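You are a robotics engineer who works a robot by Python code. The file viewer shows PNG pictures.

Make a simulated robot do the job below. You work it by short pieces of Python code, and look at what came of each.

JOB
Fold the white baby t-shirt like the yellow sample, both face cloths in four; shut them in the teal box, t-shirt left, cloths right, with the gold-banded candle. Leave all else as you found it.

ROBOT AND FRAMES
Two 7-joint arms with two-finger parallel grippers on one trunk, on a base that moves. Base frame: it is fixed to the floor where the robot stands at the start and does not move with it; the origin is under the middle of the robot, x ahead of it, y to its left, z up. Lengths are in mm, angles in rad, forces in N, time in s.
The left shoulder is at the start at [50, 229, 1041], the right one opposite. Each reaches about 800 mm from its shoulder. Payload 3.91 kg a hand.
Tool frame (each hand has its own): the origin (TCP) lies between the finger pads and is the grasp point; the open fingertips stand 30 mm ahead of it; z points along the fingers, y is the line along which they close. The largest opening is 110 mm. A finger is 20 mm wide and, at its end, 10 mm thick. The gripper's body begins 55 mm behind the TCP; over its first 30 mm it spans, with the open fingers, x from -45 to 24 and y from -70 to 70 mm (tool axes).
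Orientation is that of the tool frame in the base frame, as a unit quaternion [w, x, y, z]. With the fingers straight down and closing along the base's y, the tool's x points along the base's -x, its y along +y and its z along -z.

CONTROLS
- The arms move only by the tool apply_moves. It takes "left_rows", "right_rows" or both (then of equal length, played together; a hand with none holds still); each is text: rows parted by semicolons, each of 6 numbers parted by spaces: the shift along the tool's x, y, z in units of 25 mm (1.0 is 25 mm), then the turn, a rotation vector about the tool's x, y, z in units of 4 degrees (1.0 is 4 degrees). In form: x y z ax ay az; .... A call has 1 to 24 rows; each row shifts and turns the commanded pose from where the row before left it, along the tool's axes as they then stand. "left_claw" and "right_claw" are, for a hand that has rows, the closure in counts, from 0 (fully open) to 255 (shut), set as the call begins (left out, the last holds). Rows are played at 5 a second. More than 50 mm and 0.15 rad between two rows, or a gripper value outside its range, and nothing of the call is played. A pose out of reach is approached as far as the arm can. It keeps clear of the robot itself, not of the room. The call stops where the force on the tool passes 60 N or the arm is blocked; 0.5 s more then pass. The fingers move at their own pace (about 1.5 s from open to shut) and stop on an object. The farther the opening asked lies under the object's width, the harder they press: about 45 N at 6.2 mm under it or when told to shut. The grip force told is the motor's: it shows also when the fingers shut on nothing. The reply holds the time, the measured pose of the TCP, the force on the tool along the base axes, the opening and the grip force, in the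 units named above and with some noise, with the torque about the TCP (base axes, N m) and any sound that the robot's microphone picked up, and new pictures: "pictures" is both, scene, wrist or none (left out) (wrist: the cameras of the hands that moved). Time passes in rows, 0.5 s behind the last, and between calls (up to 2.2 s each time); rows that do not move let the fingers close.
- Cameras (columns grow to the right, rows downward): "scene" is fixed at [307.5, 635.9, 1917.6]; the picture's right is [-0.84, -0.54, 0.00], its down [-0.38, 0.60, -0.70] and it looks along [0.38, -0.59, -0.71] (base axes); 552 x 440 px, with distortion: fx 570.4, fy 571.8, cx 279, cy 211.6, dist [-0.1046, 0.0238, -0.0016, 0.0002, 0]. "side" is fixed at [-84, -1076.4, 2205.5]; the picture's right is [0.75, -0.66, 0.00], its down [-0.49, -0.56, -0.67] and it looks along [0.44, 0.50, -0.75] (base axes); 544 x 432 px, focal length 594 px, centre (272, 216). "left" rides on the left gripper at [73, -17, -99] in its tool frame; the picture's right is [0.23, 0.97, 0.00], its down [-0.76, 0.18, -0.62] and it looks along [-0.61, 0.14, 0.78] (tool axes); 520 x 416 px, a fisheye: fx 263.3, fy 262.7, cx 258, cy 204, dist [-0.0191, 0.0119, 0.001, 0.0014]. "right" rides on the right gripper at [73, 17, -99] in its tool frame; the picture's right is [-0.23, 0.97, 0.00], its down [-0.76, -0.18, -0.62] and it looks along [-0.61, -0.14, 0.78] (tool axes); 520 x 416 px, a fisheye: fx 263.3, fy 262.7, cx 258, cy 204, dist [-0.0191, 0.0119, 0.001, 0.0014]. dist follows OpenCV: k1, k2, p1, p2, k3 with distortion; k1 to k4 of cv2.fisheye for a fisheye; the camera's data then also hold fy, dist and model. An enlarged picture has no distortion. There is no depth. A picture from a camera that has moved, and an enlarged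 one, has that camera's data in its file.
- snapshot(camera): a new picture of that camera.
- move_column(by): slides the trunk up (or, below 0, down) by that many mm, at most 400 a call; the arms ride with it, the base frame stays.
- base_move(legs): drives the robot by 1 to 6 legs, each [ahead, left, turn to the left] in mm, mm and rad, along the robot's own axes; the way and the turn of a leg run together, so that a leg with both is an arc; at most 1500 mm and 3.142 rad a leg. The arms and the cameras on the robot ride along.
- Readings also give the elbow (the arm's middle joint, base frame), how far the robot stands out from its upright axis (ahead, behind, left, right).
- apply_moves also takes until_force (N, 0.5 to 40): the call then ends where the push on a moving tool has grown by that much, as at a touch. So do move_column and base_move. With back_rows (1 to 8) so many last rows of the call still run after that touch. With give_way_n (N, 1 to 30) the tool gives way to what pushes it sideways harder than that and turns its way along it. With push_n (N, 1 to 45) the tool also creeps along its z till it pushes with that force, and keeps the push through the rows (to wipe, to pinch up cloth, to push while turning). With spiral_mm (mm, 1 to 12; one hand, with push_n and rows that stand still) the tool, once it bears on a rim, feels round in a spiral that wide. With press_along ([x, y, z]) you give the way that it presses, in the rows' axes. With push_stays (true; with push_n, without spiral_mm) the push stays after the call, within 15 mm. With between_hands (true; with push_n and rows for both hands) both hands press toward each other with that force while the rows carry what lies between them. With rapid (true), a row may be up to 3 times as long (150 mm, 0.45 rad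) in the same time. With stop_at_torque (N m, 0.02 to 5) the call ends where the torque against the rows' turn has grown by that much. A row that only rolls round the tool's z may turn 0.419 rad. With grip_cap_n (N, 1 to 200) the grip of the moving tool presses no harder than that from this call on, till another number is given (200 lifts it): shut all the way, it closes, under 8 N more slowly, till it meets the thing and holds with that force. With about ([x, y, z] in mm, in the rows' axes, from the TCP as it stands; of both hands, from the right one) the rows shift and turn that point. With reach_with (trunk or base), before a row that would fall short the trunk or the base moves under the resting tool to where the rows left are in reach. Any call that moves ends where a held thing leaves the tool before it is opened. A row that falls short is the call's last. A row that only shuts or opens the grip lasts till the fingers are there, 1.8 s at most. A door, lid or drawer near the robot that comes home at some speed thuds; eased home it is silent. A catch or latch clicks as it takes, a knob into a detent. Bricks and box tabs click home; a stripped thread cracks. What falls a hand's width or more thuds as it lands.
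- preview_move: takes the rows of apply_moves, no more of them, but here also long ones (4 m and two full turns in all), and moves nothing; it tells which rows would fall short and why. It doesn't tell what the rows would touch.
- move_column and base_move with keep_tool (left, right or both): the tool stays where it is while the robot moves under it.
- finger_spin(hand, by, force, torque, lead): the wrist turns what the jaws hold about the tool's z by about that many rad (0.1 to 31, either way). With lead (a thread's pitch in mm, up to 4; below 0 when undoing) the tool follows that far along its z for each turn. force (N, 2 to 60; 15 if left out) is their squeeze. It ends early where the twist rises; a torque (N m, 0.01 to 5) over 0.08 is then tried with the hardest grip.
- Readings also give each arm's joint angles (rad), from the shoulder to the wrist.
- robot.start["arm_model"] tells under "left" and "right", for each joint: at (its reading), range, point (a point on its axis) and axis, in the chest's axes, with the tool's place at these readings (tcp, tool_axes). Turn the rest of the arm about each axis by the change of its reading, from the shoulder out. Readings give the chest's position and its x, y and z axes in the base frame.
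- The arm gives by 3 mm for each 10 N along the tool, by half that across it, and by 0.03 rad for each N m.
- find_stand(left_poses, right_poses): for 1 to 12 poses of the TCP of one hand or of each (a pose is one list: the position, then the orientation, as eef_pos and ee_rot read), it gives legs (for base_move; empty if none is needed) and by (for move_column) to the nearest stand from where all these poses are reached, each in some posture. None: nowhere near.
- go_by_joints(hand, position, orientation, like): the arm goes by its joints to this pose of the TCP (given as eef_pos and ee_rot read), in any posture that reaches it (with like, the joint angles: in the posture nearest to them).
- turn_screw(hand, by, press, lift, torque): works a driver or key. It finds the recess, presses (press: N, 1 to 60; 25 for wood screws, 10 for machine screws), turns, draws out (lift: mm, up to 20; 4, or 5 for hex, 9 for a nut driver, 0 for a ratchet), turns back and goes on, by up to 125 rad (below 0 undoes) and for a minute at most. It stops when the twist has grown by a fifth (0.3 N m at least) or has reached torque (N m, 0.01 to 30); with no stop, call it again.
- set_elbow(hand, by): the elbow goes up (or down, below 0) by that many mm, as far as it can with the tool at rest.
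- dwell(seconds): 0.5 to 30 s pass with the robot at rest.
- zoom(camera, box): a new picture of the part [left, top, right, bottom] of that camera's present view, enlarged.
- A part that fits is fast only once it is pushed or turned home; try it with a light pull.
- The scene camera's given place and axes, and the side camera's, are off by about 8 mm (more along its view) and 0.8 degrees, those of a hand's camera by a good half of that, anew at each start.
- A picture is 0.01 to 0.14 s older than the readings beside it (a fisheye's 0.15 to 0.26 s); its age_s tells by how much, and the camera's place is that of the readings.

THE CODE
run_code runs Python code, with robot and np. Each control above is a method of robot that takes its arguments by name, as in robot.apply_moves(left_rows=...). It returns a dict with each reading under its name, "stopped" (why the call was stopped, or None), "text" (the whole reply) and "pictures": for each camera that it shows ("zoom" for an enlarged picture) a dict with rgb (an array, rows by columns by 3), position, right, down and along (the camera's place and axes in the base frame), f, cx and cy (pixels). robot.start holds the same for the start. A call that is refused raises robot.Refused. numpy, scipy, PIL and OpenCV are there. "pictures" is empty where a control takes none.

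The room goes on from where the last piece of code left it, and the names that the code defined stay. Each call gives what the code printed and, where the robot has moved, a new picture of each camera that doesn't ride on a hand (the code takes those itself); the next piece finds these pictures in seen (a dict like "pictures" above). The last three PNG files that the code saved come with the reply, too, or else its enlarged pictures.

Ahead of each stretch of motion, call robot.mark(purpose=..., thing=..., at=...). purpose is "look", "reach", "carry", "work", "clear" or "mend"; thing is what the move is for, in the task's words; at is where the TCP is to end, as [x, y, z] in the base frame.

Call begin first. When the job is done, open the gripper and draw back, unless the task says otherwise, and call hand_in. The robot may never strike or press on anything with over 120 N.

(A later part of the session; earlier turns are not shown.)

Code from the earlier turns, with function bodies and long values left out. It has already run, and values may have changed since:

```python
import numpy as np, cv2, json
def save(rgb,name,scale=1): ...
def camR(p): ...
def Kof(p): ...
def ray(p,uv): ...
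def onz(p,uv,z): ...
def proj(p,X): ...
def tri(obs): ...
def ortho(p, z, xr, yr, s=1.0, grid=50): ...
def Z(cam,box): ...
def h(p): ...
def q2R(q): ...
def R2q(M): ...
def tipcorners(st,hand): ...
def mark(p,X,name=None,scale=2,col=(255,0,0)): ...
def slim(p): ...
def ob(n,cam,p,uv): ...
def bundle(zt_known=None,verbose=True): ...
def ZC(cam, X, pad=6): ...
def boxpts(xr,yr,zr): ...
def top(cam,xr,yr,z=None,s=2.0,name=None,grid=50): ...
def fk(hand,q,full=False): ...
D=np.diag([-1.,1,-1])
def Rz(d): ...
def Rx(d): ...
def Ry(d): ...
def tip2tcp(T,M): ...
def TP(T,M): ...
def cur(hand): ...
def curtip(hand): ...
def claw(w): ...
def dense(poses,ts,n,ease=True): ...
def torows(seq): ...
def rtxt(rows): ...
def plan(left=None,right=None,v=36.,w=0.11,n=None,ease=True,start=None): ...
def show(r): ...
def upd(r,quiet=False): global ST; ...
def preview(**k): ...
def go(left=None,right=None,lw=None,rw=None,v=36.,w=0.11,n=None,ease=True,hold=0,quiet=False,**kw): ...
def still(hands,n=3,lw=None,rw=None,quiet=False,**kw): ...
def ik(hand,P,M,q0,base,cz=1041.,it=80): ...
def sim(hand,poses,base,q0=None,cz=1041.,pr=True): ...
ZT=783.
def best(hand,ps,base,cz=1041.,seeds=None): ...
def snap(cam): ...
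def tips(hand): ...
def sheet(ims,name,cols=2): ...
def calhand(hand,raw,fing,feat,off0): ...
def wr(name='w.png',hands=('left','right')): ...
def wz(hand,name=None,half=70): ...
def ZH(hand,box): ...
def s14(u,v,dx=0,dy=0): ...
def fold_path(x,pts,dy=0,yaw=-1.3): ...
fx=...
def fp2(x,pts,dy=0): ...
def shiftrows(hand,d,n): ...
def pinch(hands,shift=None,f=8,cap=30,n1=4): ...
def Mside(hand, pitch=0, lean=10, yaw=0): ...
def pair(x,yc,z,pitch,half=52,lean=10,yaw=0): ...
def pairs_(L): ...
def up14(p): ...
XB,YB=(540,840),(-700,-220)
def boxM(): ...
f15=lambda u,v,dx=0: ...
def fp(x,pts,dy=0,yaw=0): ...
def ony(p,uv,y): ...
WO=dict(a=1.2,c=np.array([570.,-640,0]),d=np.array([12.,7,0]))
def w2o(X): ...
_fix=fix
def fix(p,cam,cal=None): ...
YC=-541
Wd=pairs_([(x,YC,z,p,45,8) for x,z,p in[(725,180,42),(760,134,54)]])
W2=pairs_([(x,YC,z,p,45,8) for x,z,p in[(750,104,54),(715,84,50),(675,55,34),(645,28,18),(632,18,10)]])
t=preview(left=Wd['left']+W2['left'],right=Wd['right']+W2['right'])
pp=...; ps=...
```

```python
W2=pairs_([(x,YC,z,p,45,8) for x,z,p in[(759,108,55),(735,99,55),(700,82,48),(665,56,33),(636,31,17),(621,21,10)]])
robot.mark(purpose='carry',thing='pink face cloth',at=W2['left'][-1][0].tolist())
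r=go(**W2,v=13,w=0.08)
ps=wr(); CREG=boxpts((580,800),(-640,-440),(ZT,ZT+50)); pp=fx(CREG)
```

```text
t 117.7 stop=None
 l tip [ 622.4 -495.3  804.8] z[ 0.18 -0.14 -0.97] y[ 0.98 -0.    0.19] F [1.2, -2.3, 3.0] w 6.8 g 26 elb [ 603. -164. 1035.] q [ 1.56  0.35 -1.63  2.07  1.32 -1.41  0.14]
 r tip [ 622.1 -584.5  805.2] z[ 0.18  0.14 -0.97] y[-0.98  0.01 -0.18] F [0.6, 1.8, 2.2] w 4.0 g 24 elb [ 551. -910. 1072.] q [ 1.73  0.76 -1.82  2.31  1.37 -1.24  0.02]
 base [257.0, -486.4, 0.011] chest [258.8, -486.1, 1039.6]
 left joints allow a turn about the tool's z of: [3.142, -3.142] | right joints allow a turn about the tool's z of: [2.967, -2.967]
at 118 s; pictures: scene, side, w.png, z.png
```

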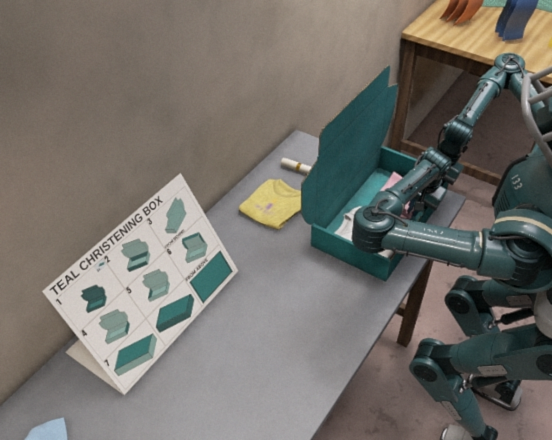

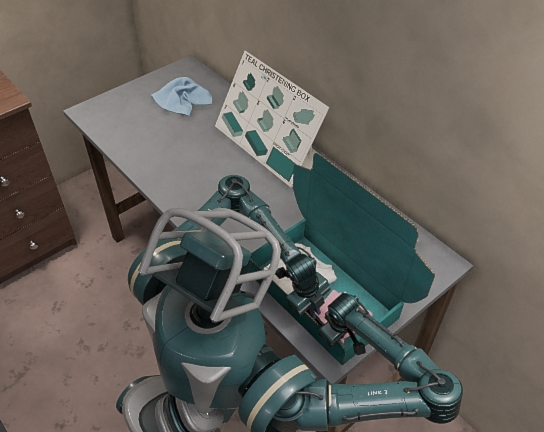

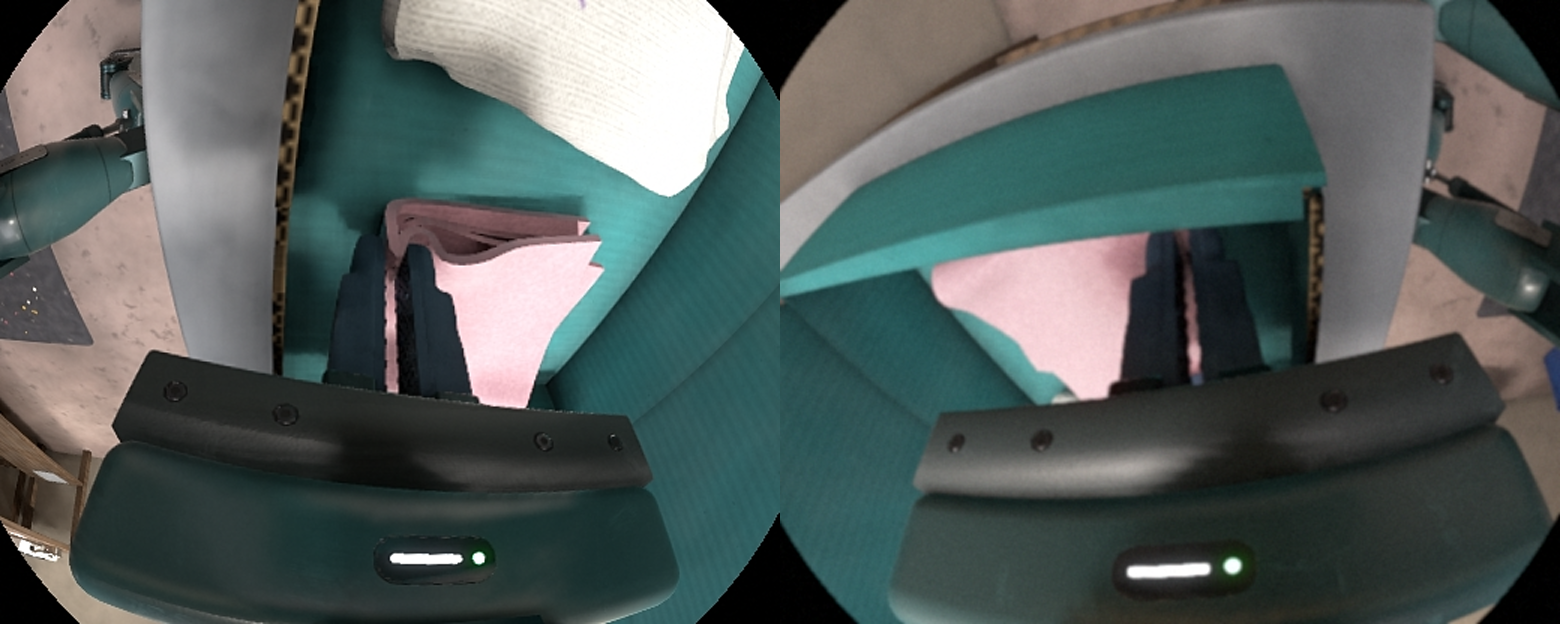

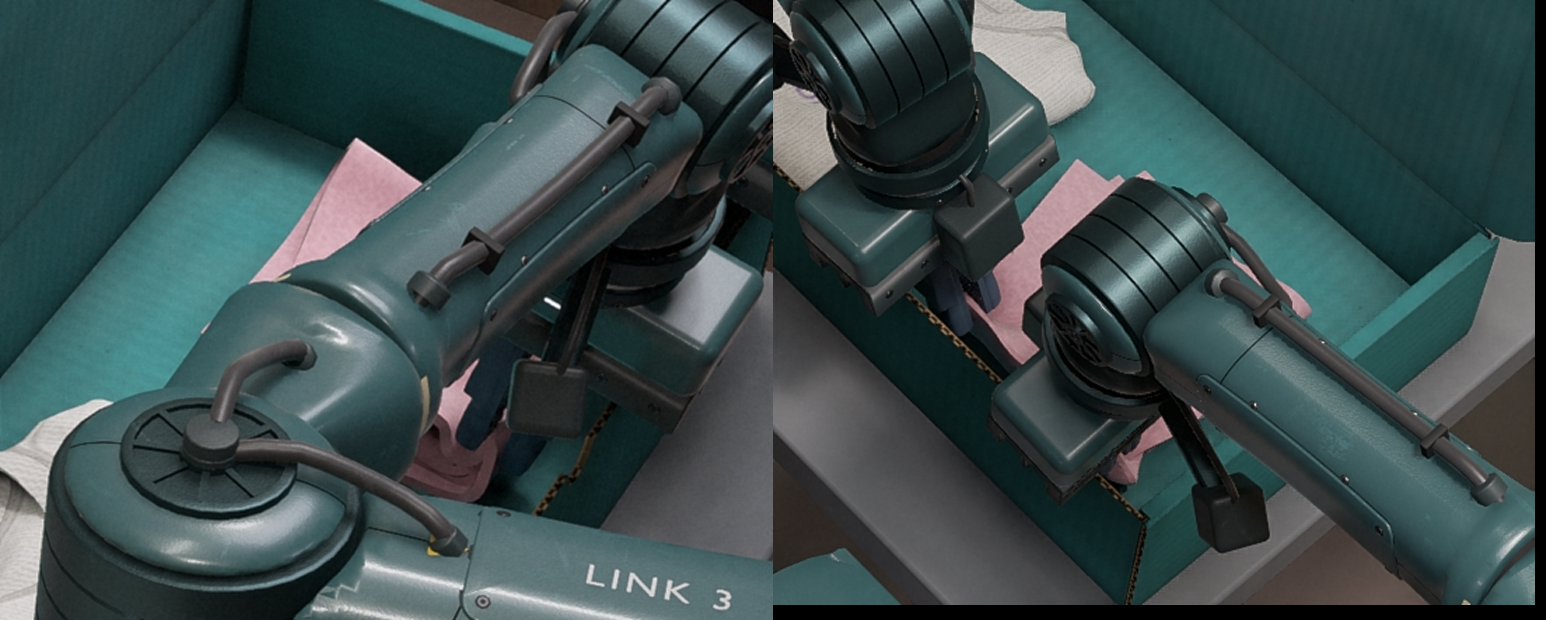

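```python
Wr=pairs_([(x,YC,z,p,45.5,8) for x,z,p in[(620,24,8),(613,31,3),(608,42,0),(604,65,0),(603,122,0)]])
robot.mark(purpose='clear',thing='pink face cloth',at=Wr['left'][-1][0].tolist())
r=go(**Wr,lw=20,rw=20,v=14,w=0.07)
ps=wr(); pp=fx(CREG)
sheet([ortho(p,ZT+18,(570,810),(-650,-420),2.2) for p in(ps['left'],ps['right'],pp[1])],'a.png',cols=3)
```

```text
t 119.9 stop=None
 l tip [ 602.8 -495.6  904.5] z[-0.01 -0.14 -0.99] y[ 1.    0.   -0.01] F [-0.4, 0.1, 0.1] w 20.0 g 0 elb [ 601. -167. 1080.] q [ 1.69  0.34 -1.42  1.96  1.75 -1.57  0.06]
 r tip [ 603.  -587.3  904.3] z[-0.01  0.13 -0.99] y[-1.    0.    0.01] F [-0.2, -0.2, 0.0] w 20.0 g 0 elb [ 540. -912. 1115.] q [ 1.9   0.76 -1.63  2.2   1.88 -1.44 -0.13]
 base [257.0, -486.4, 0.011] chest [258.9, -486.1, 1040.5]
 left joints allow a turn about the tool's z of: [2.967, -3.665] | right joints allow a turn about the tool's z of: [3.665, -2.967]
at 120 s; pictures: scene, side, w.png, z.png, a.png
```

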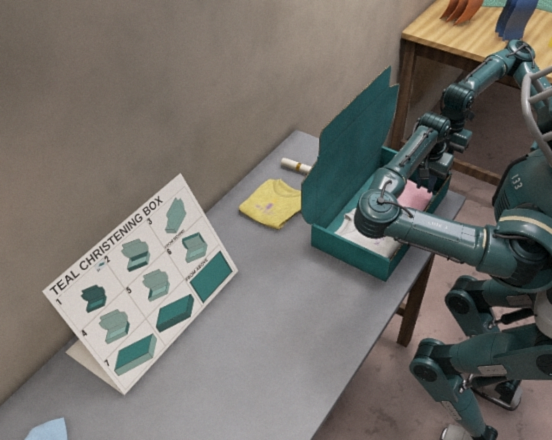

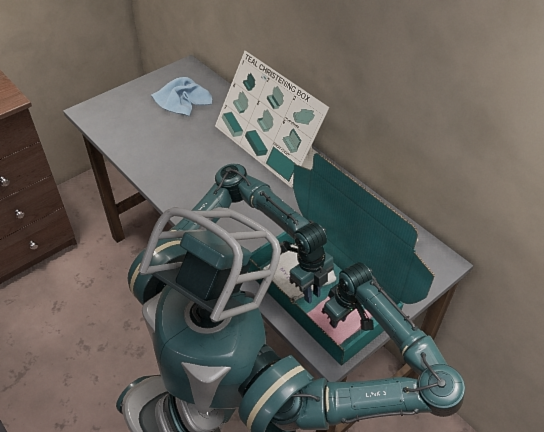

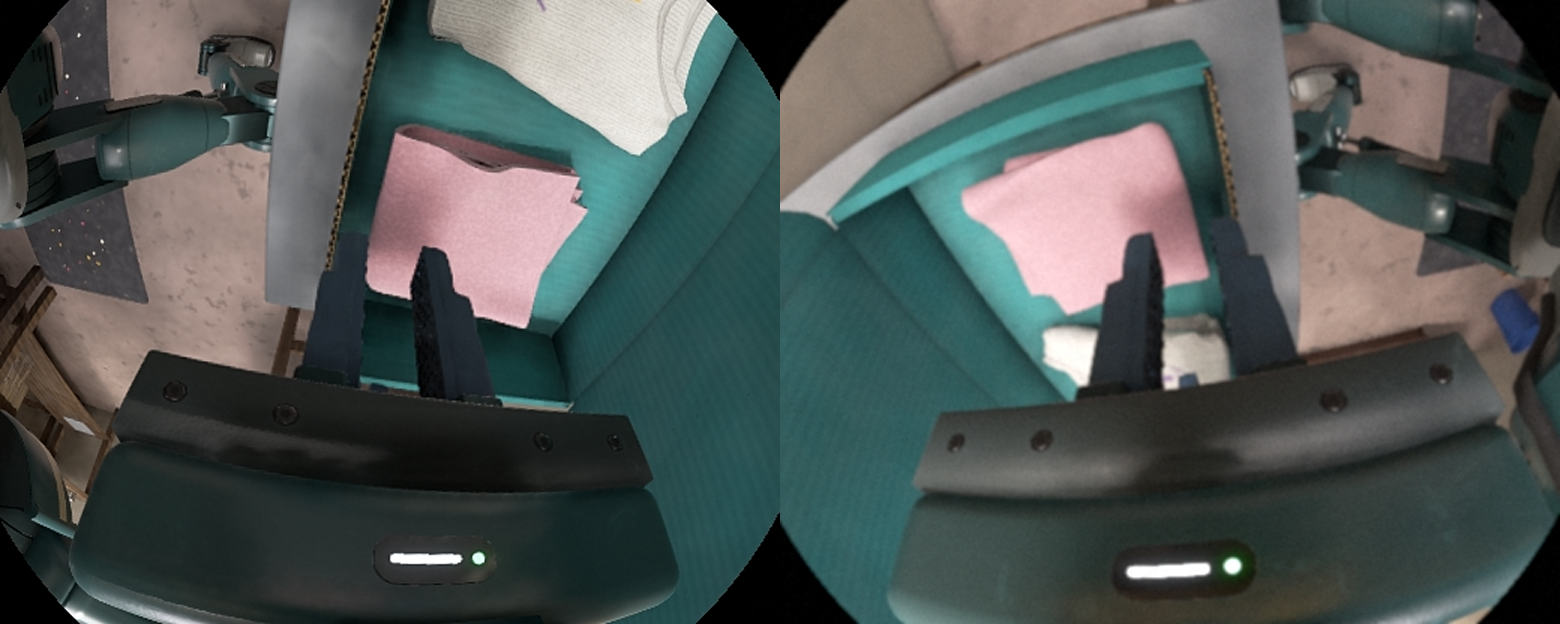

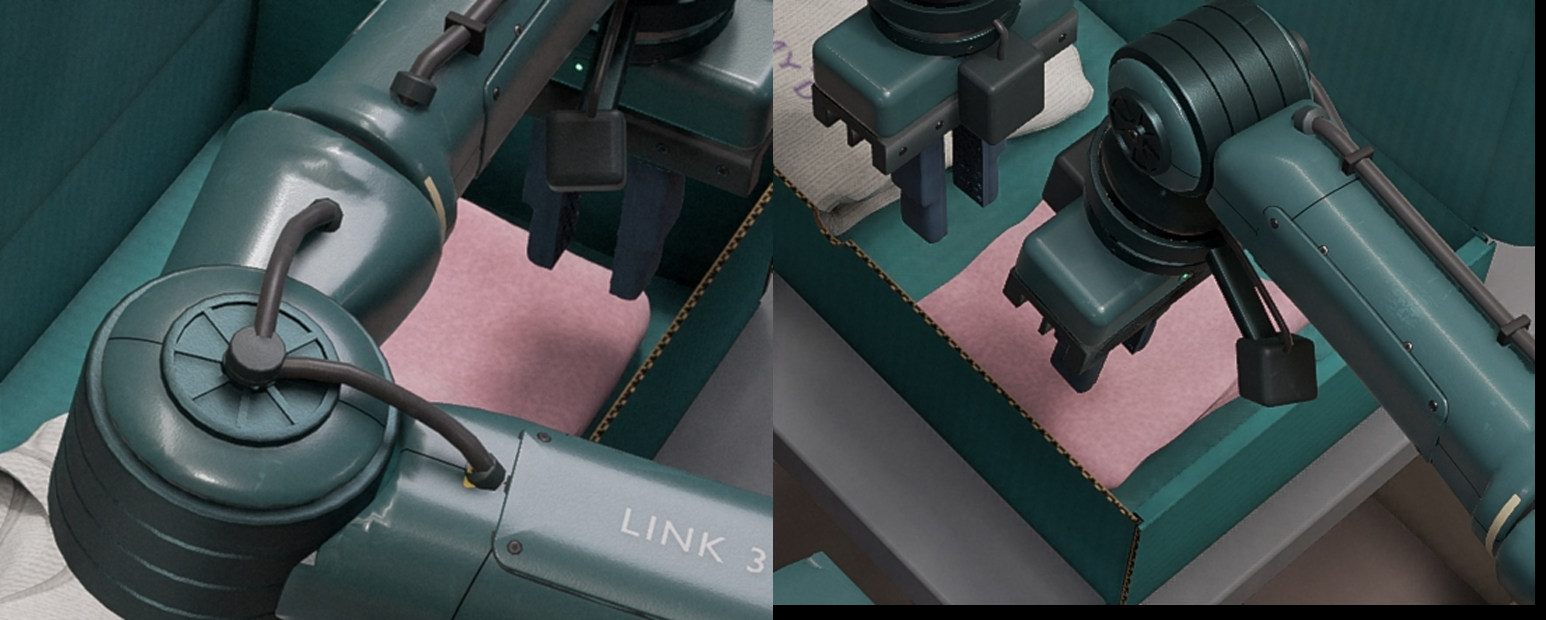

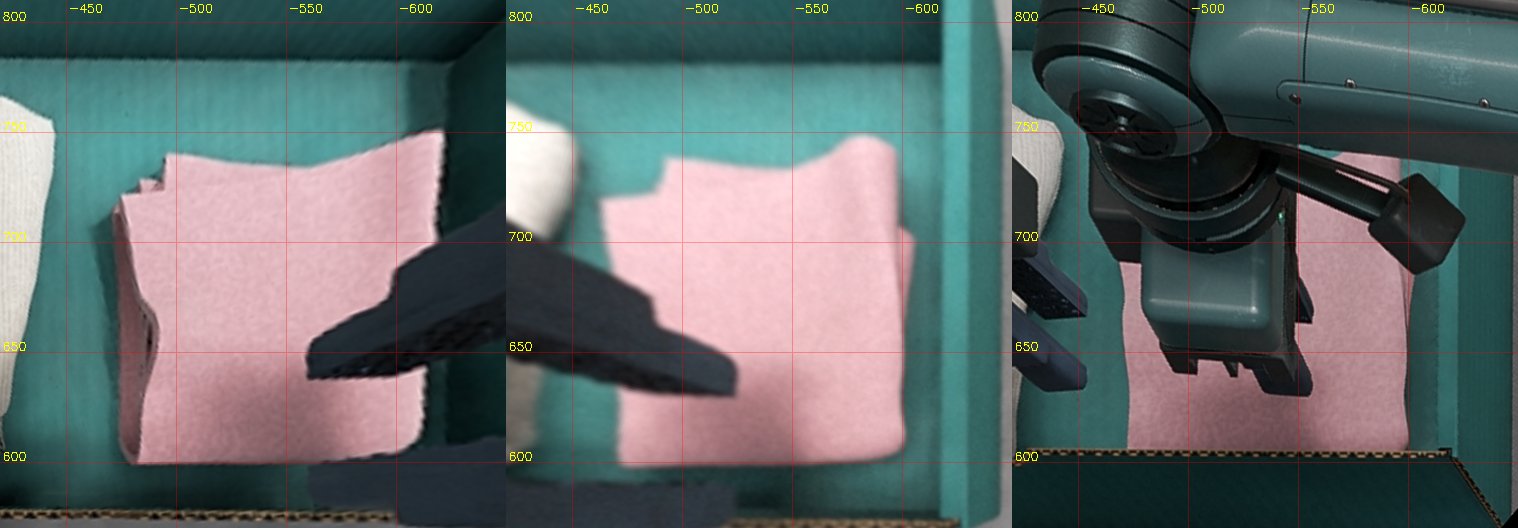

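```python
B=(330,400,0)
MA=Rz(35)@D
def MB(lean): return Rz(-35)@Ry(-lean)@D
print(MB(12)[:,2],MB(12)[:,1])
qL0=[1.83,0.52,-1.65,1.69,1.8,-1.6,1.17]; qR0=[1.8,0.38,-1.45,2.25,1.86,-1.6,1.88]
sim('right',[TP([875,482,ZT+50],MA),TP([875,482,ZT+2],MA),TP([770,470,ZT+15],Rz(15)@D),TP([680,550,ZT+150],Rx(15)@D),TP([600,630,ZT+262],Rx(28)@D),TP([600,500,ZT+120],Rx(20)@D),TP([600,385,ZT+8],D),TP([600,500,ZT+3],D),TP([600,372,ZT+14],Rx(32)@D)],B,qR0)
sim('left',[TP([987,483,ZT+50],MB(12)),TP([987,483,ZT+2],MB(12)),TP([900,550,ZT+150],Rx(15)@D),TP([835,630,ZT+262],Rx(28)@D),TP([835,500,ZT+120],Rx(20)@D),TP([835,385,ZT+8],D),TP([835,500,ZT+3],D),TP([835,372,ZT+14],Rx(32)@D)],B,qL0);
```

```text
[ 0.17031129 -0.11925325 -0.9781476 ] [0.57357644 0.81915204 0.        ]
r [875. 482. 833.] err 0/0 0.00 margin 0.20(j1) elb [ 679.  254. 1050.] wr [ 875.  482. 1053.] [ 1.6  -0.21 -1.59  0.72  1.61 -1.58  0.32]
r [875. 482. 785.] err 0/0 0.00 margin 0.19(j1) elb [ 679.  255. 1025.] wr [ 875.  482. 1005.] [ 1.52 -0.21 -1.63  0.71  1.58 -1.5   0.31]
r [770. 470. 798.] err 0/0 0.00 margin 0.43(j1) elb [ 690.  181. 1036.] wr [ 770.  470. 1018.] [ 1.56  0.03 -1.63  1.4   1.57 -1.51  1.11]
r [680. 550. 933.] err 0/0 0.00 margin 0.38(j1) elb [ 686.  198. 1089.] wr [ 680.  493. 1145.] [ 1.72 -0.02 -1.38  1.61  1.7  -1.49  1.66]
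r [ 600.  630. 1045.] err 0/0 0.00 margin 0.20(j1) elb [ 664.  250. 1140.] wr [ 600.  527. 1239.] [ 1.88 -0.2  -1.18  1.55  1.75 -1.42  1.85]
r [600. 500. 903.] err 0/0 0.00 margin 0.43(j3) elb [ 688.  140. 1069.] wr [ 600.  425. 1110.] [ 1.65  0.16 -1.39  2.08  1.61 -1.37  1.94]
r [600. 385. 791.] err 0/0 0.00 margin 0.30(j3) elb [ 682.   97. 1039.] wr [ 600.  385. 1011.] [ 1.57  0.3  -1.68  2.22  1.5  -1.48  1.91]
r [600. 500. 786.] err 0/0 0.00 margin 0.33(j1) elb [ 688.  214. 1031.] wr [ 600.  500. 1006.] [ 1.55 -0.07 -1.67  1.86  1.52 -1.49  1.93]
r [600. 372. 797.] err 0/0 0.00 margin 0.06(j3) elb [599. -45. 996.] wr [600. 256. 984.] [ 1.37  0.83 -1.63  2.46  1.29 -0.99  1.64]
l [987. 483. 833.] err 0/0 0.00 margin 0.56(j1) elb [ 689.  659. 1051.] wr [ 950.  509. 1048.] [ 1.61  0.16 -1.64  0.75  1.64 -1.35 -0.02]
l [987. 483. 785.] err 0/0 0.00 margin 0.56(j1) elb [ 689.  657. 1027.] wr [ 950.  509. 1000.] [ 1.53  0.15 -1.66  0.74  1.62 -1.27 -0.03]
l [900. 550. 933.] err 0/0 0.00 margin 0.20(j5) elb [ 673.  689. 1124.] wr [ 900.  493. 1146.] [ 1.86  0.26 -1.75  1.05  1.67 -1.8   0.75]
l [ 835.  630. 1045.] err 0/0 0.00 margin 0.02(j5) elb [ 620.  734. 1208.] wr [ 835.  527. 1239.] [ 2.2   0.41 -1.93  1.32  1.79 -1.99  0.74]
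l [835. 500. 903.] err 0/0 0.00 margin 0.17(j5) elb [ 677.  680. 1116.] wr [ 835.  425. 1110.] [ 1.83  0.23 -1.74  1.34  1.67 -1.84  1.06]
l [835. 385. 791.] err 0/0 0.00 margin 0.52(j1) elb [ 690.  647. 1038.] wr [ 835.  385. 1011.] [ 1.57  0.12 -1.67  1.26  1.6  -1.48  1.13]
l [835. 500. 786.] err 0/0 0.00 margin 0.55(j5) elb [ 667.  747. 1039.] wr [ 835.  500. 1006.] [ 1.57  0.45 -1.68  1.5   1.58 -1.46  1.04]
l [835. 372. 797.] err 0/0 0.00 margin 0.02(j1) elb [ 660.  496. 1030.] wr [835. 255. 984.] [ 1.55 -0.38 -1.84  0.64  1.47 -1.87  0.99]
at 120 s; pictures: none, as the robot has not moved
```

```python
Lw=[TP([630,-420,ZT+130],Rz(-65)@D),TP([690,-290,ZT+135],Rz(-30)@D)]
Rw=[TP([625,-570,ZT+130],Rz(70)@D),TP([675,-480,ZT+135],Rz(35)@D)]
t=preview(left=Lw,right=Rw)
if 'every row' in t:
    robot.mark(purpose='reach',thing='blue face cloth',at=[750,400,ZT+165])
    r=go(left=Lw,right=Rw,lw=42,rw=42,w=0.125,quiet=True)
    r=upd(robot.base_move(legs=[[80,886,-0.006]]))
    ps=wr(); pp=fx(boxpts((820,1040),(430,700),(ZT,ZT+40)),cams=('side',))
    sheet([ortho(p,ZT+5,(780,1100),(320,720),1.9) for p in(ps['left'],ps['right'])],'a.png')
```

```text
10 rows: every row is in reach
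t 130.4 stop=None
 l tip [758.9 613.1 918.2] z[ 0.  0. -1.] y[0.49 0.87 0.  ] F [0.1, -0.4, 0.2] w 42.0 g 0 elb [ 595.  860. 1087.] q [ 1.77  0.81 -1.51  1.85  1.76 -1.73  0.53]
 r tip [744.2 423.7 918.9] z[ 0.    0.01 -1.  ] y[-0.58  0.81  0.  ] F [-0.3, -0.1, -0.1] w 42.0 g 0 elb [ 665.  132. 1158.] q [ 1.98  0.26 -1.74  1.68  1.96 -1.47  0.77]
 base [326.2, 414.1, 0.015] chest [328.5, 415.6, 1040.9]
at 130 s; pictures: scene, side, w.png, z.png, a.png
```

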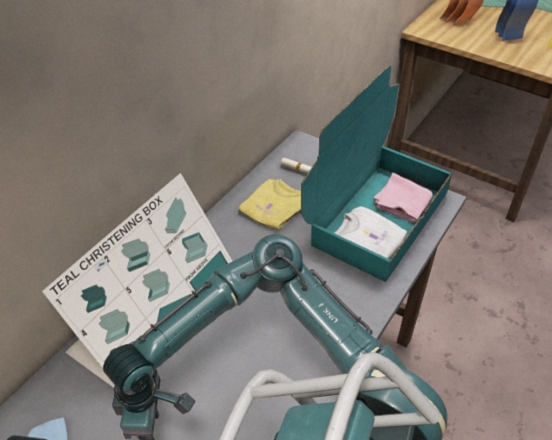

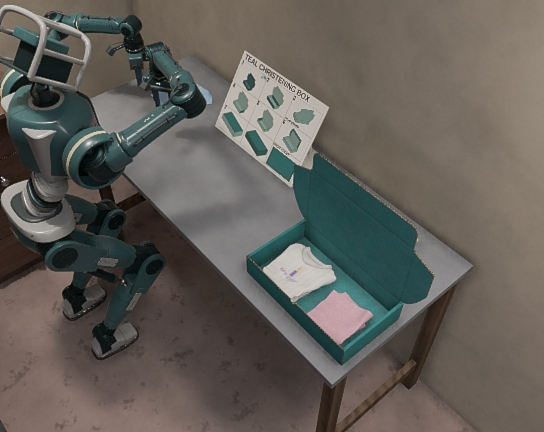

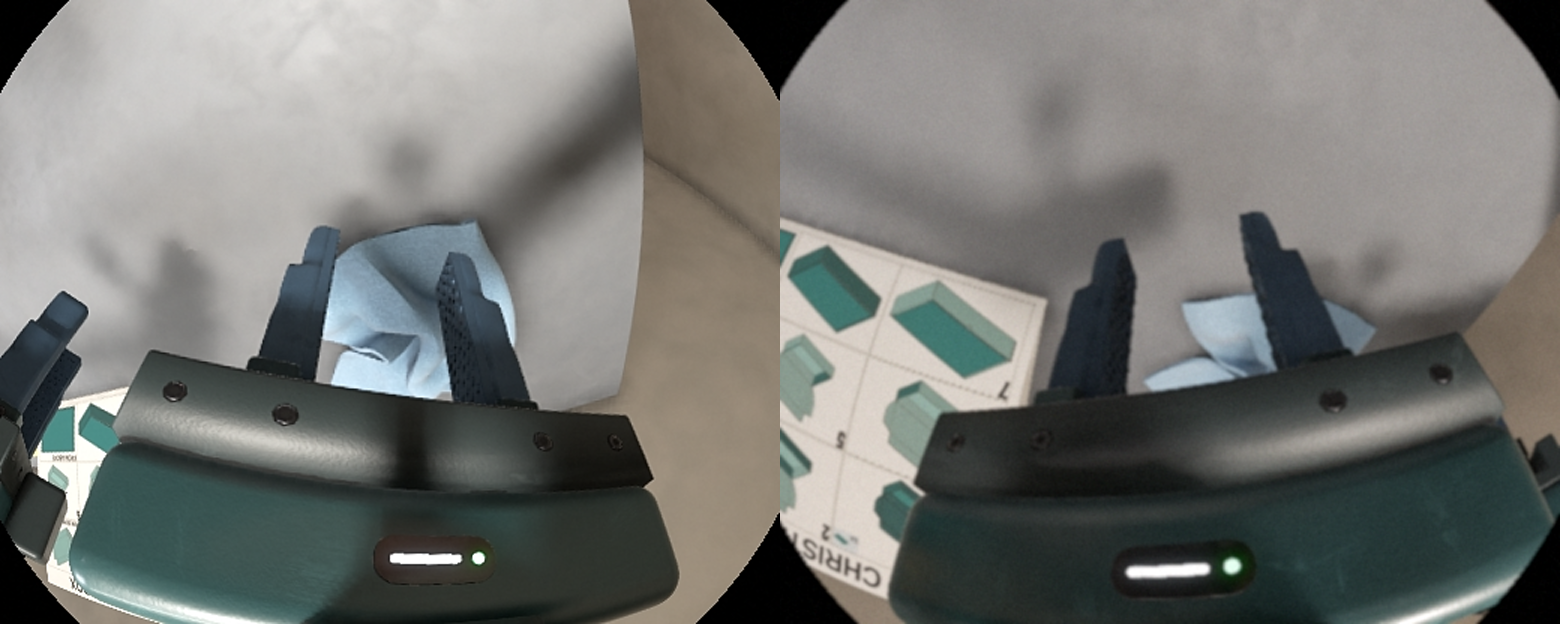

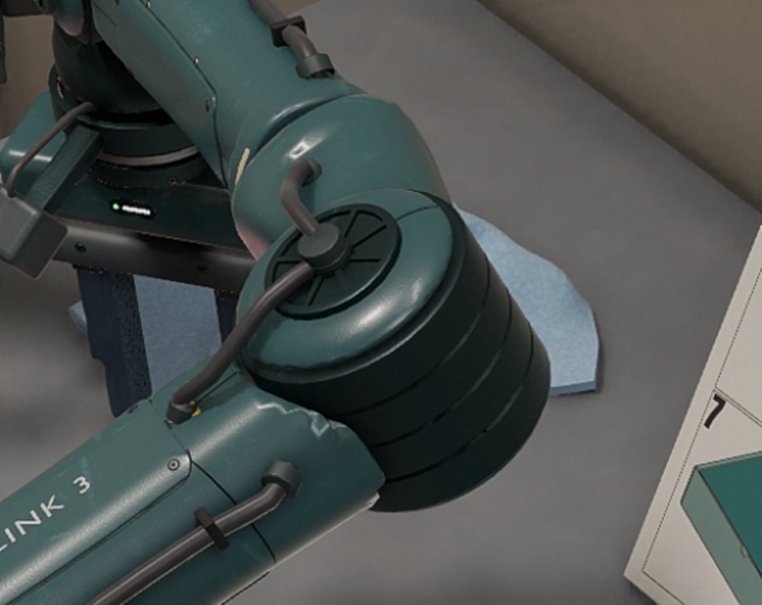

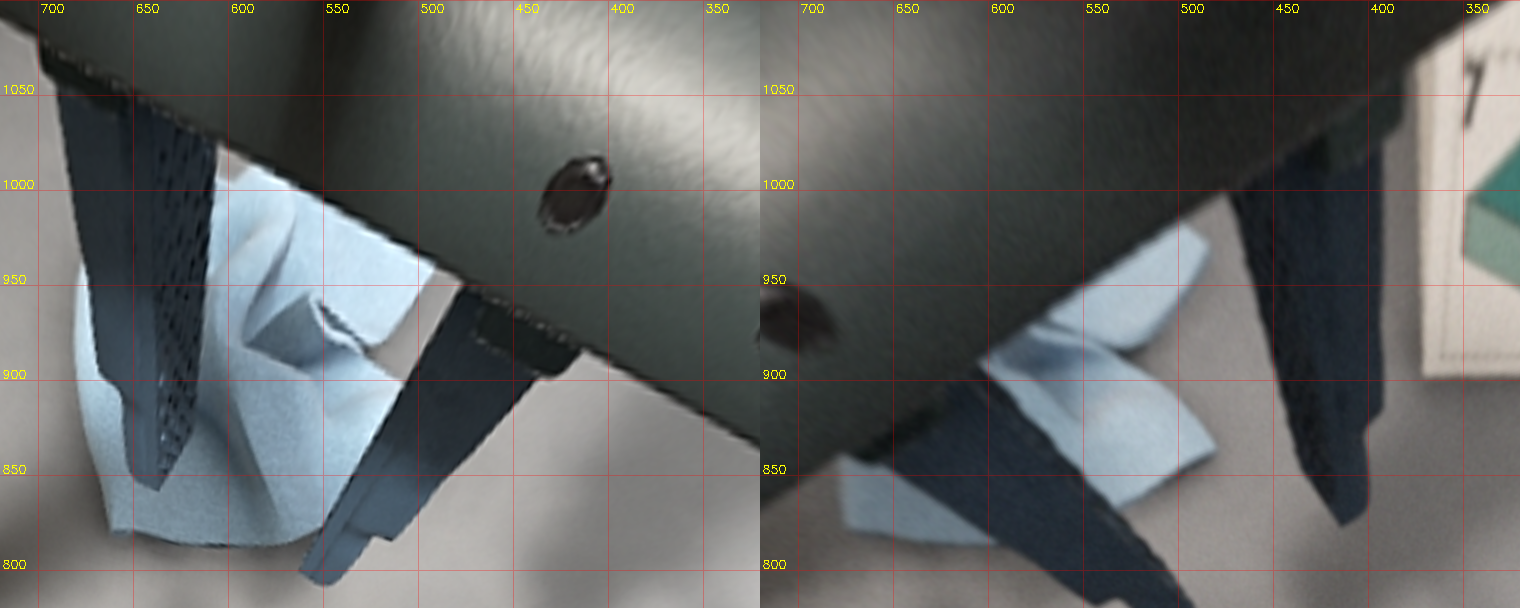

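```python
WO=dict(a=1.6,c=np.array([878.,452,0]),d=np.array([-15.,29,0]))
MA=Rz(33)@D
Lw=[TP([775,690,ZT+135],Rz(-32)@D),TP([790,720,ZT+130],Rz(-33)@D)]
Rw=[TP([852,505,ZT+60],MA),TP([862,514,ZT+13],MA)]
t=preview(right=Rw+[TP([862,514,ZT],MA)])
print(sim('right',Rw,(328.5,415.6,0.015)))
```

```text
7 rows: every row is in reach
r [852. 505. 843.] err 0/0 0.00 margin 0.24(j1) elb [ 680.  259. 1088.] wr [ 852.  505. 1063.] [ 1.74 -0.16 -1.82  0.89  1.88 -1.47  0.45]
r [862. 514. 796.] err 0/0 0.00 margin 0.18(j1) elb [ 678.  280. 1057.] wr [ 862.  514. 1016.] [ 1.65 -0.23 -1.86  0.76  1.85 -1.41  0.39]
[ 1.64538076 -0.22558076 -1.8626385   0.76173182  1.84680974 -1.41368635
  0.39390918]
at 130 s; pictures: scene, side
```

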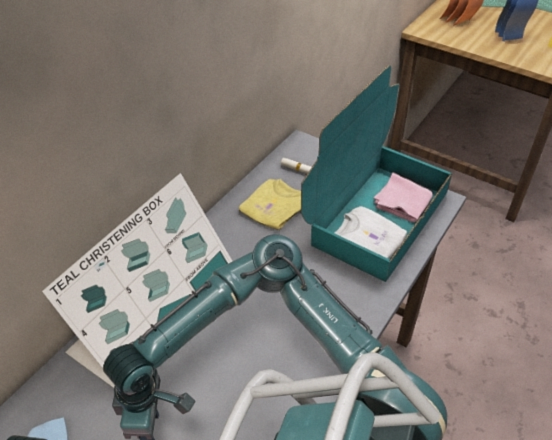

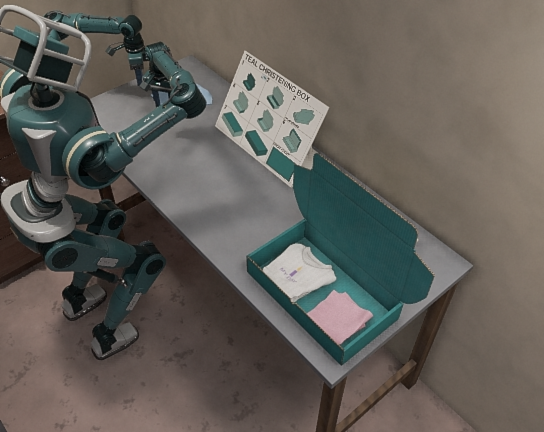

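```python
robot.mark(purpose='reach',thing='blue face cloth',at=[862,514,ZT+33])
r=go(right=Rw,v=28,quiet=True)
p=snap('right'); im=ortho(p,ZT+5,(790,980),(430,620),3); save(im,'a.png')
robot.mark(purpose='work',thing='blue face cloth',at=[862,514,ZT+33])
r=pinch(['right'],None,f=8,n1=5)
ps=wr(); wz('right','z.png');
```

```text
touch [([861.8, 514.5, 785.9], [-2.0, 0.6, 7.6])]
t 136.5 stop=None
 l tip [758.8 613.  918.4] z[ 0.  0. -1.] y[0.49 0.87 0.  ] F [-0.2, 0.1, -0.4] w 42.0 g 0 elb [ 595.  860. 1087.] q [ 1.77  0.81 -1.51  1.85  1.76 -1.73  0.53]
 r tip [862.1 514.8 785.8] z[ 0.  0. -1.] y[-0.55  0.84  0.  ] F [-1.9, 0.5, 7.8] w 4.4 g 28 elb [ 681.  274. 1049.] q [ 1.62 -0.2  -1.84  0.81  1.8  -1.4   0.43]
 base [326.2, 414.0, 0.015] chest [328.1, 415.5, 1040.6]
 right joints allow a turn about the tool's z of: [2.618, -3.316]
at 137 s; pictures: scene, side, a.png, w.png, z.png
```

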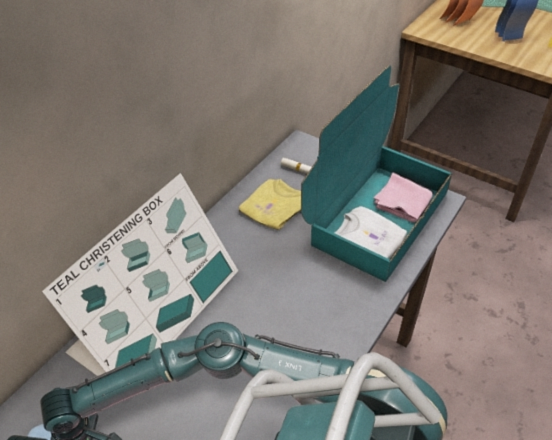

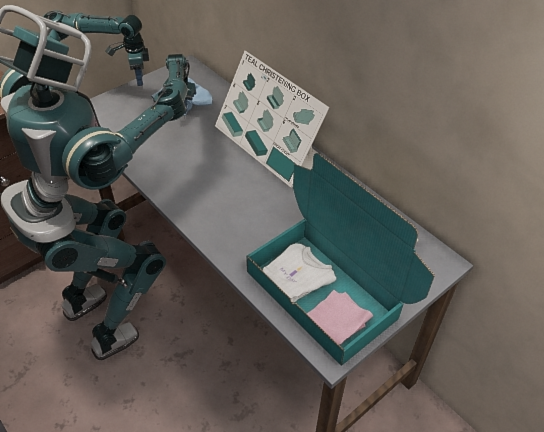

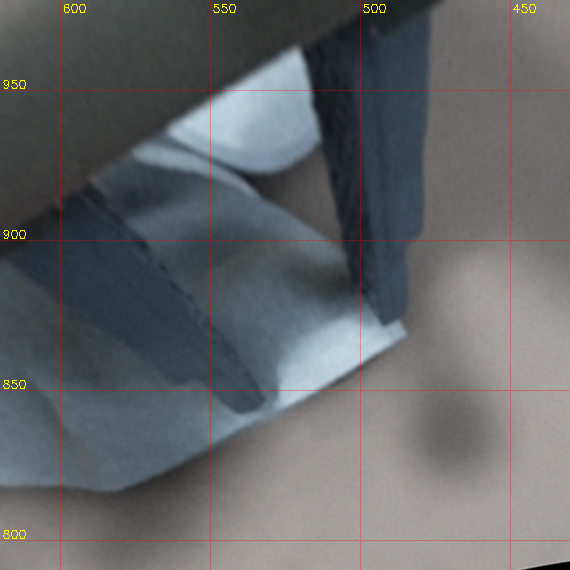

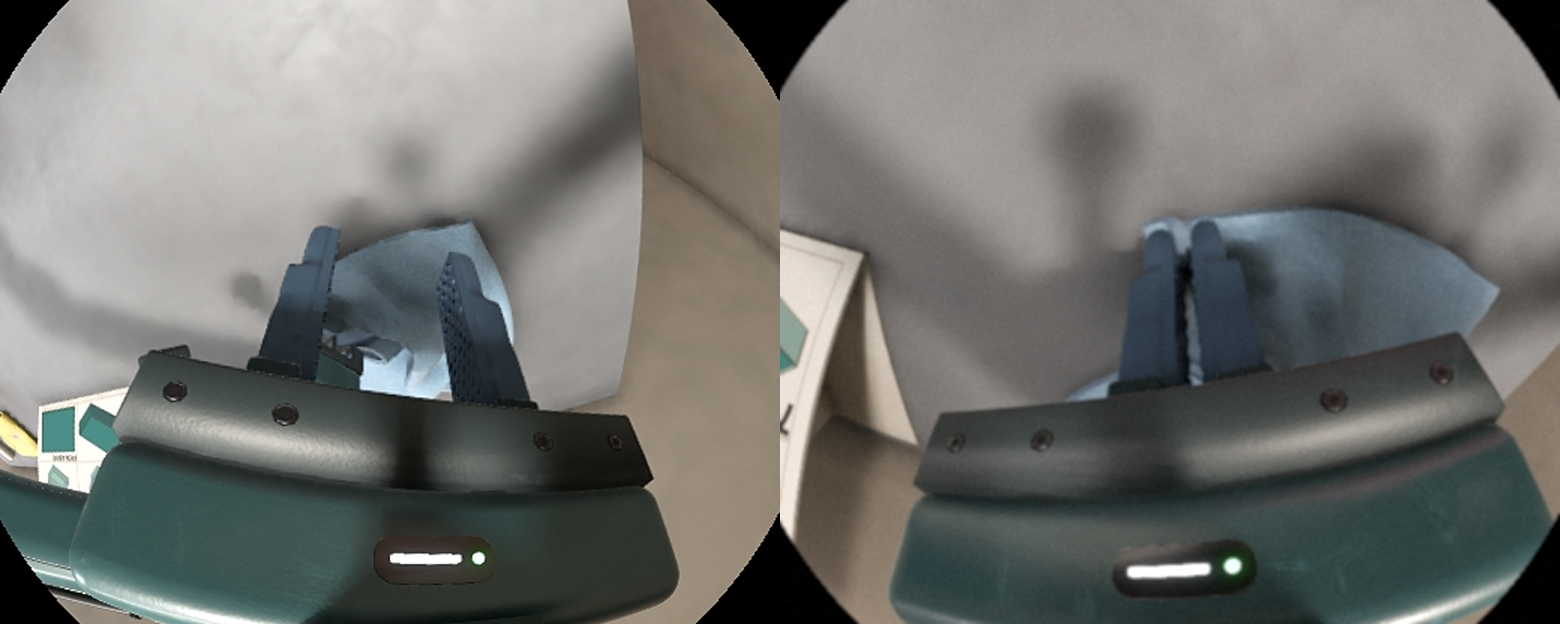

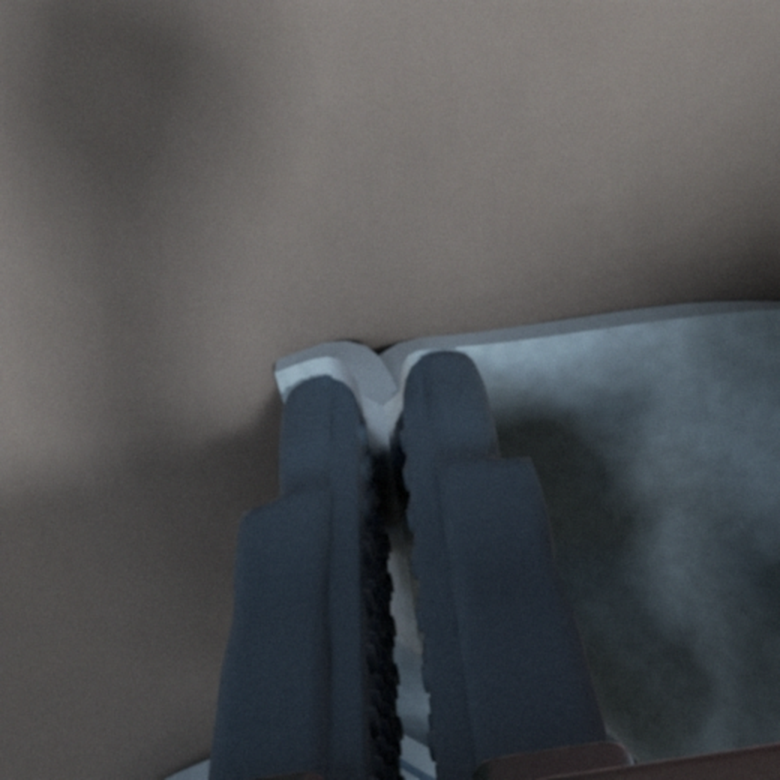

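```python
Rw=[TP([835,500,ZT+12],Rz(28)@D),TP([795,490,ZT+14],Rz(18)@D),TP([755,485,ZT+12],Rz(8)@D)]
Lw=[TP([810,660,ZT+135],Rz(-30)@D),TP([900,610,ZT+115],MB(6)),TP([950,530,ZT+65],MB(12))]
t=preview(left=Lw,right=Rw)
if 'every row' in t:
    robot.mark(purpose='work',thing='blue face cloth',at=Rw[-1][0].tolist())
    r=go(left=Lw,right=Rw,v=26)
    ps=wr(); pp=fx(boxpts((760,1040),(430,700),(ZT,ZT+40)))
    sheet([ortho(p,ZT+5,(720,1080),(400,740),2.1) for p in(ps['left'],ps['right'])],'a.png')
```

```text
8 rows: every row is in reach
t 139.2 stop=None
 l tip [950.1 530.3 847.2] z[ 0.16 -0.12 -0.98] y[ 0.57  0.82 -0.  ] F [-0.1, -0.1, -0.1] w 42.0 g 0 elb [ 672.  734. 1047.] q [ 1.59  0.34 -1.52  1.05  1.54 -1.42  0.09]
 r tip [754.7 484.6 791.4] z[-0.   -0.01 -1.  ] y[-0.14  0.99 -0.01] F [0.0, 0.1, -0.2] w 4.4 g 28 elb [ 689.  203. 1089.] q [ 1.74  0.03 -1.88  1.5   1.78 -1.29  1.29]
 base [326.2, 414.0, 0.015] chest [328.7, 415.7, 1040.7]
 left joints allow a turn about the tool's z of: [2.967, -2.793] | right joints allow a turn about the tool's z of: [1.745, -4.189]
at 139 s; pictures: scene, side, w.png, z.png, a.png
```

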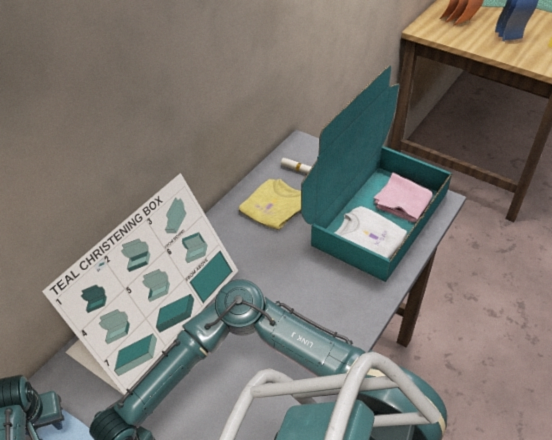

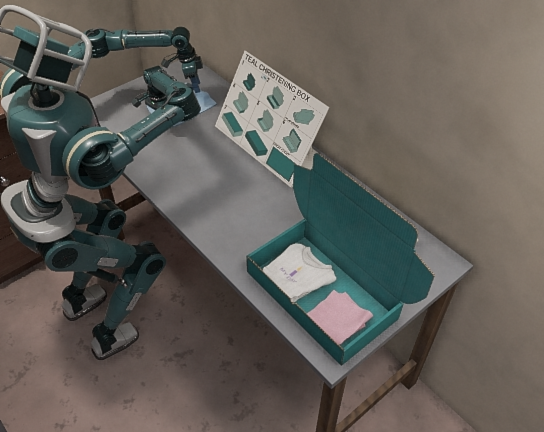

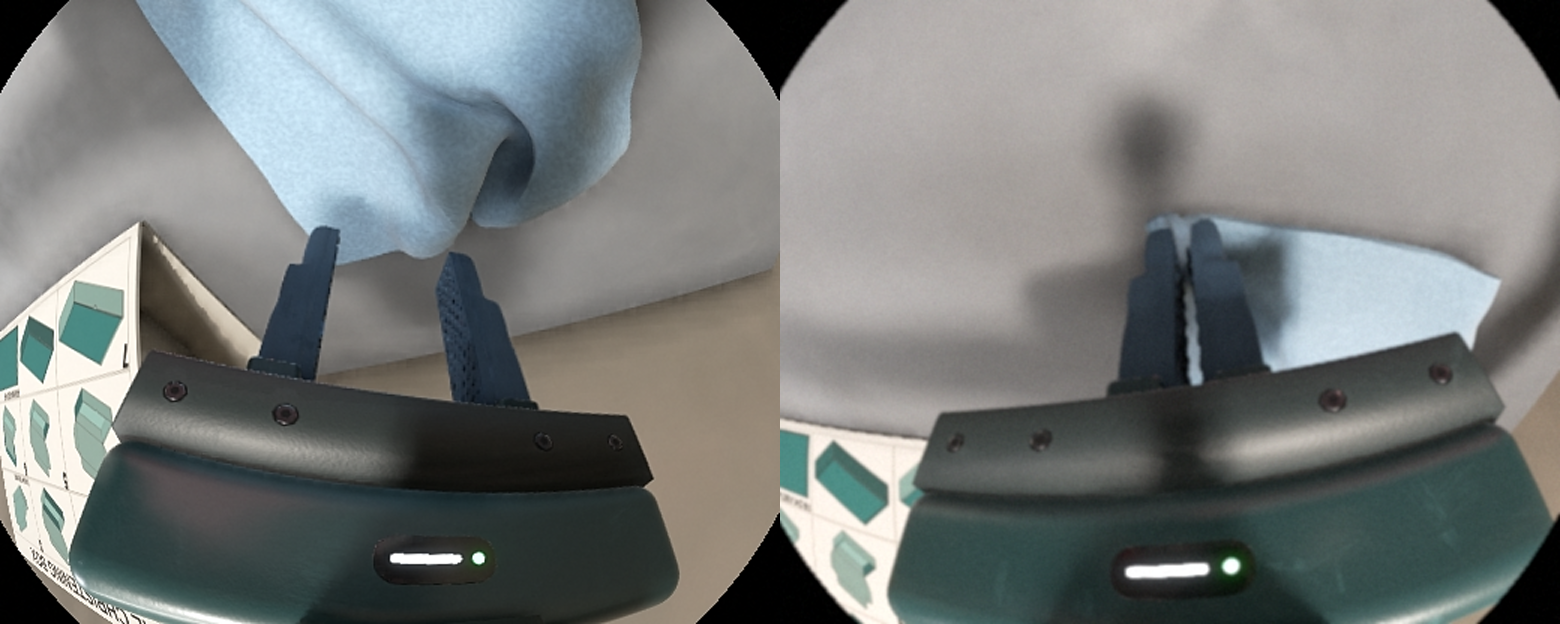

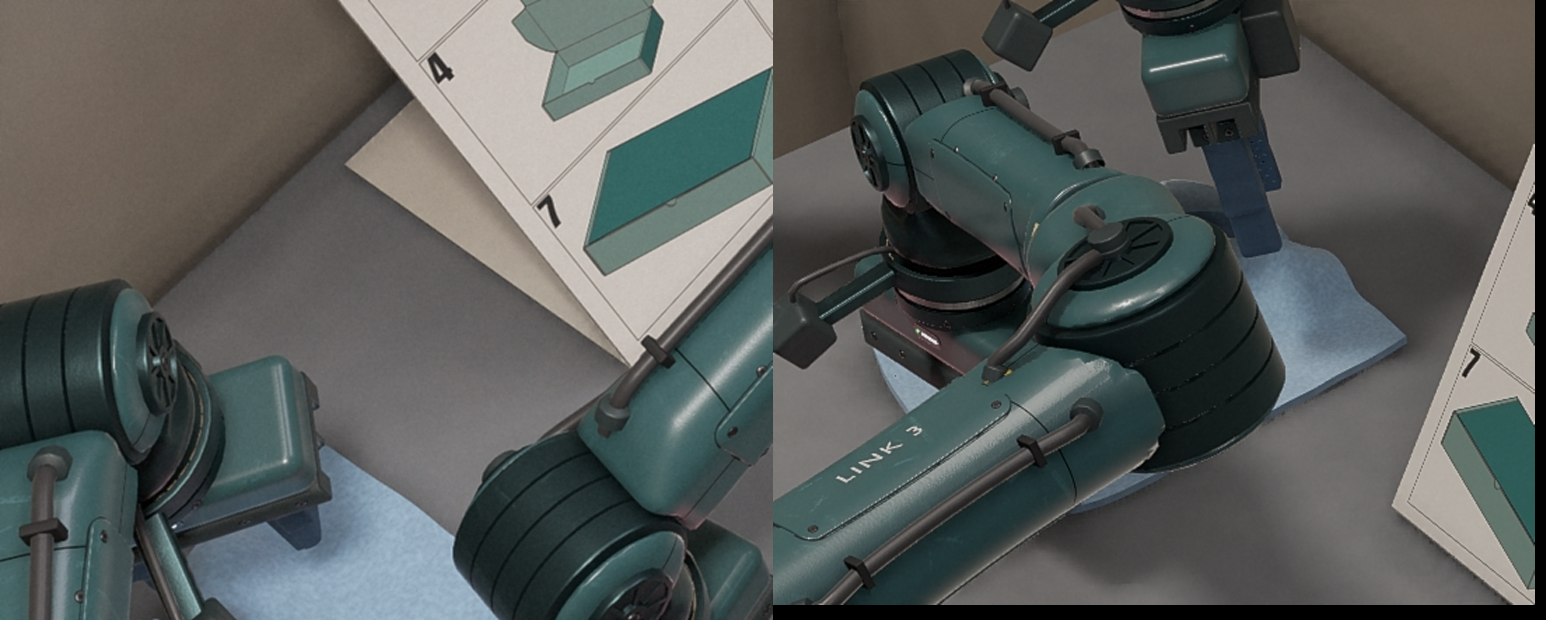

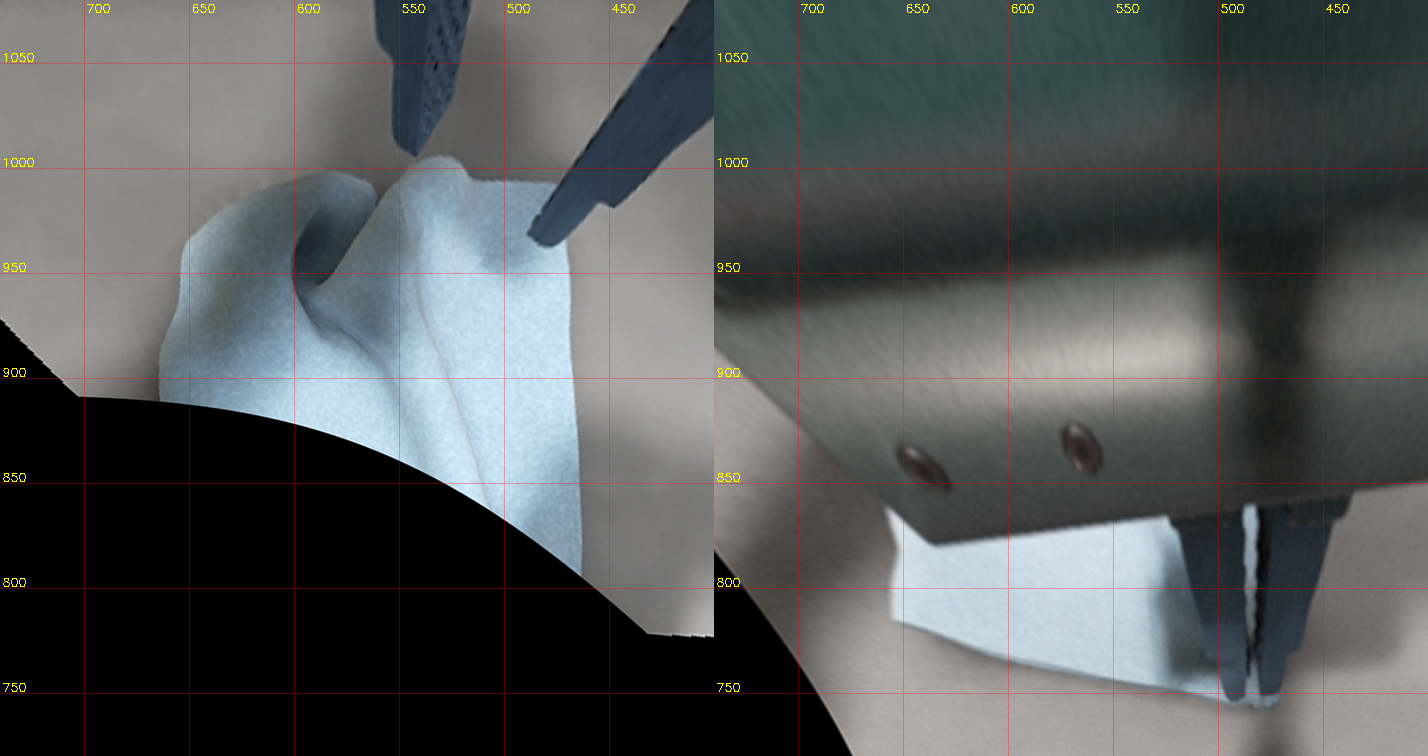

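```python
print(onz(pp[1],s14(1406,336,773),ZT+4),onz(pp[0],s14(327,447),ZT+4))
MB2=Rz(-3)@Ry(-10)@D
Lw=[TP([972,500,ZT+40],Rz(-10)@Ry(-11)@D),TP([977,497,ZT+14],MB2)]
t=preview(left=Lw+[TP([979,497,ZT+1],MB2)])
if 'every row' in t:
    robot.mark(purpose='reach',thing='blue face cloth',at=[974,497,ZT+33])
    r=go(left=Lw,lw=39,v=22,quiet=True)
    p=snap('left'); im=ortho(p,ZT+5,(900,1040),(430,600),3); save(im,'a.png')
    robot.mark(purpose='work',thing='blue face cloth',at=[974,497,ZT+33])
    r=pinch(['left'],None,f=8,n1=5)
    ps=wr(); wz('left','z.png');
```

```text
[988.93067135 471.8608648  787.        ] [986.9616604 468.5320212 787.       ]
6 rows: every row is in reach
touch [([979.2, 495.8, 786.1], [-1.9, 0.6, 6.3])]
t 144.9 stop=None
 l tip [980.9 496.6 786.1] z[ 0.18 -0.02 -0.98] y[ 0.05  1.   -0.01] F [-0.7, 0.8, 8.2] w 4.0 g 27 elb [ 684.  654. 1022.] q [ 1.5   0.08 -1.57  0.69  1.44 -1.35  0.56]
 r tip [754.3 484.6 791.6] z[-0.   -0.01 -1.  ] y[-0.14  0.99 -0.01] F [0.0, 0.1, -0.2] w 4.4 g 27 elb [ 689.  203. 1090.] q [ 1.74  0.03 -1.88  1.5   1.77 -1.29  1.29]
 base [326.2, 414.0, 0.015] chest [328.1, 415.5, 1044.2]
 left joints allow a turn about the tool's z of: [3.491, -2.443]
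at 145 s; pictures: scene, side, a.png, w.png, z.png
```

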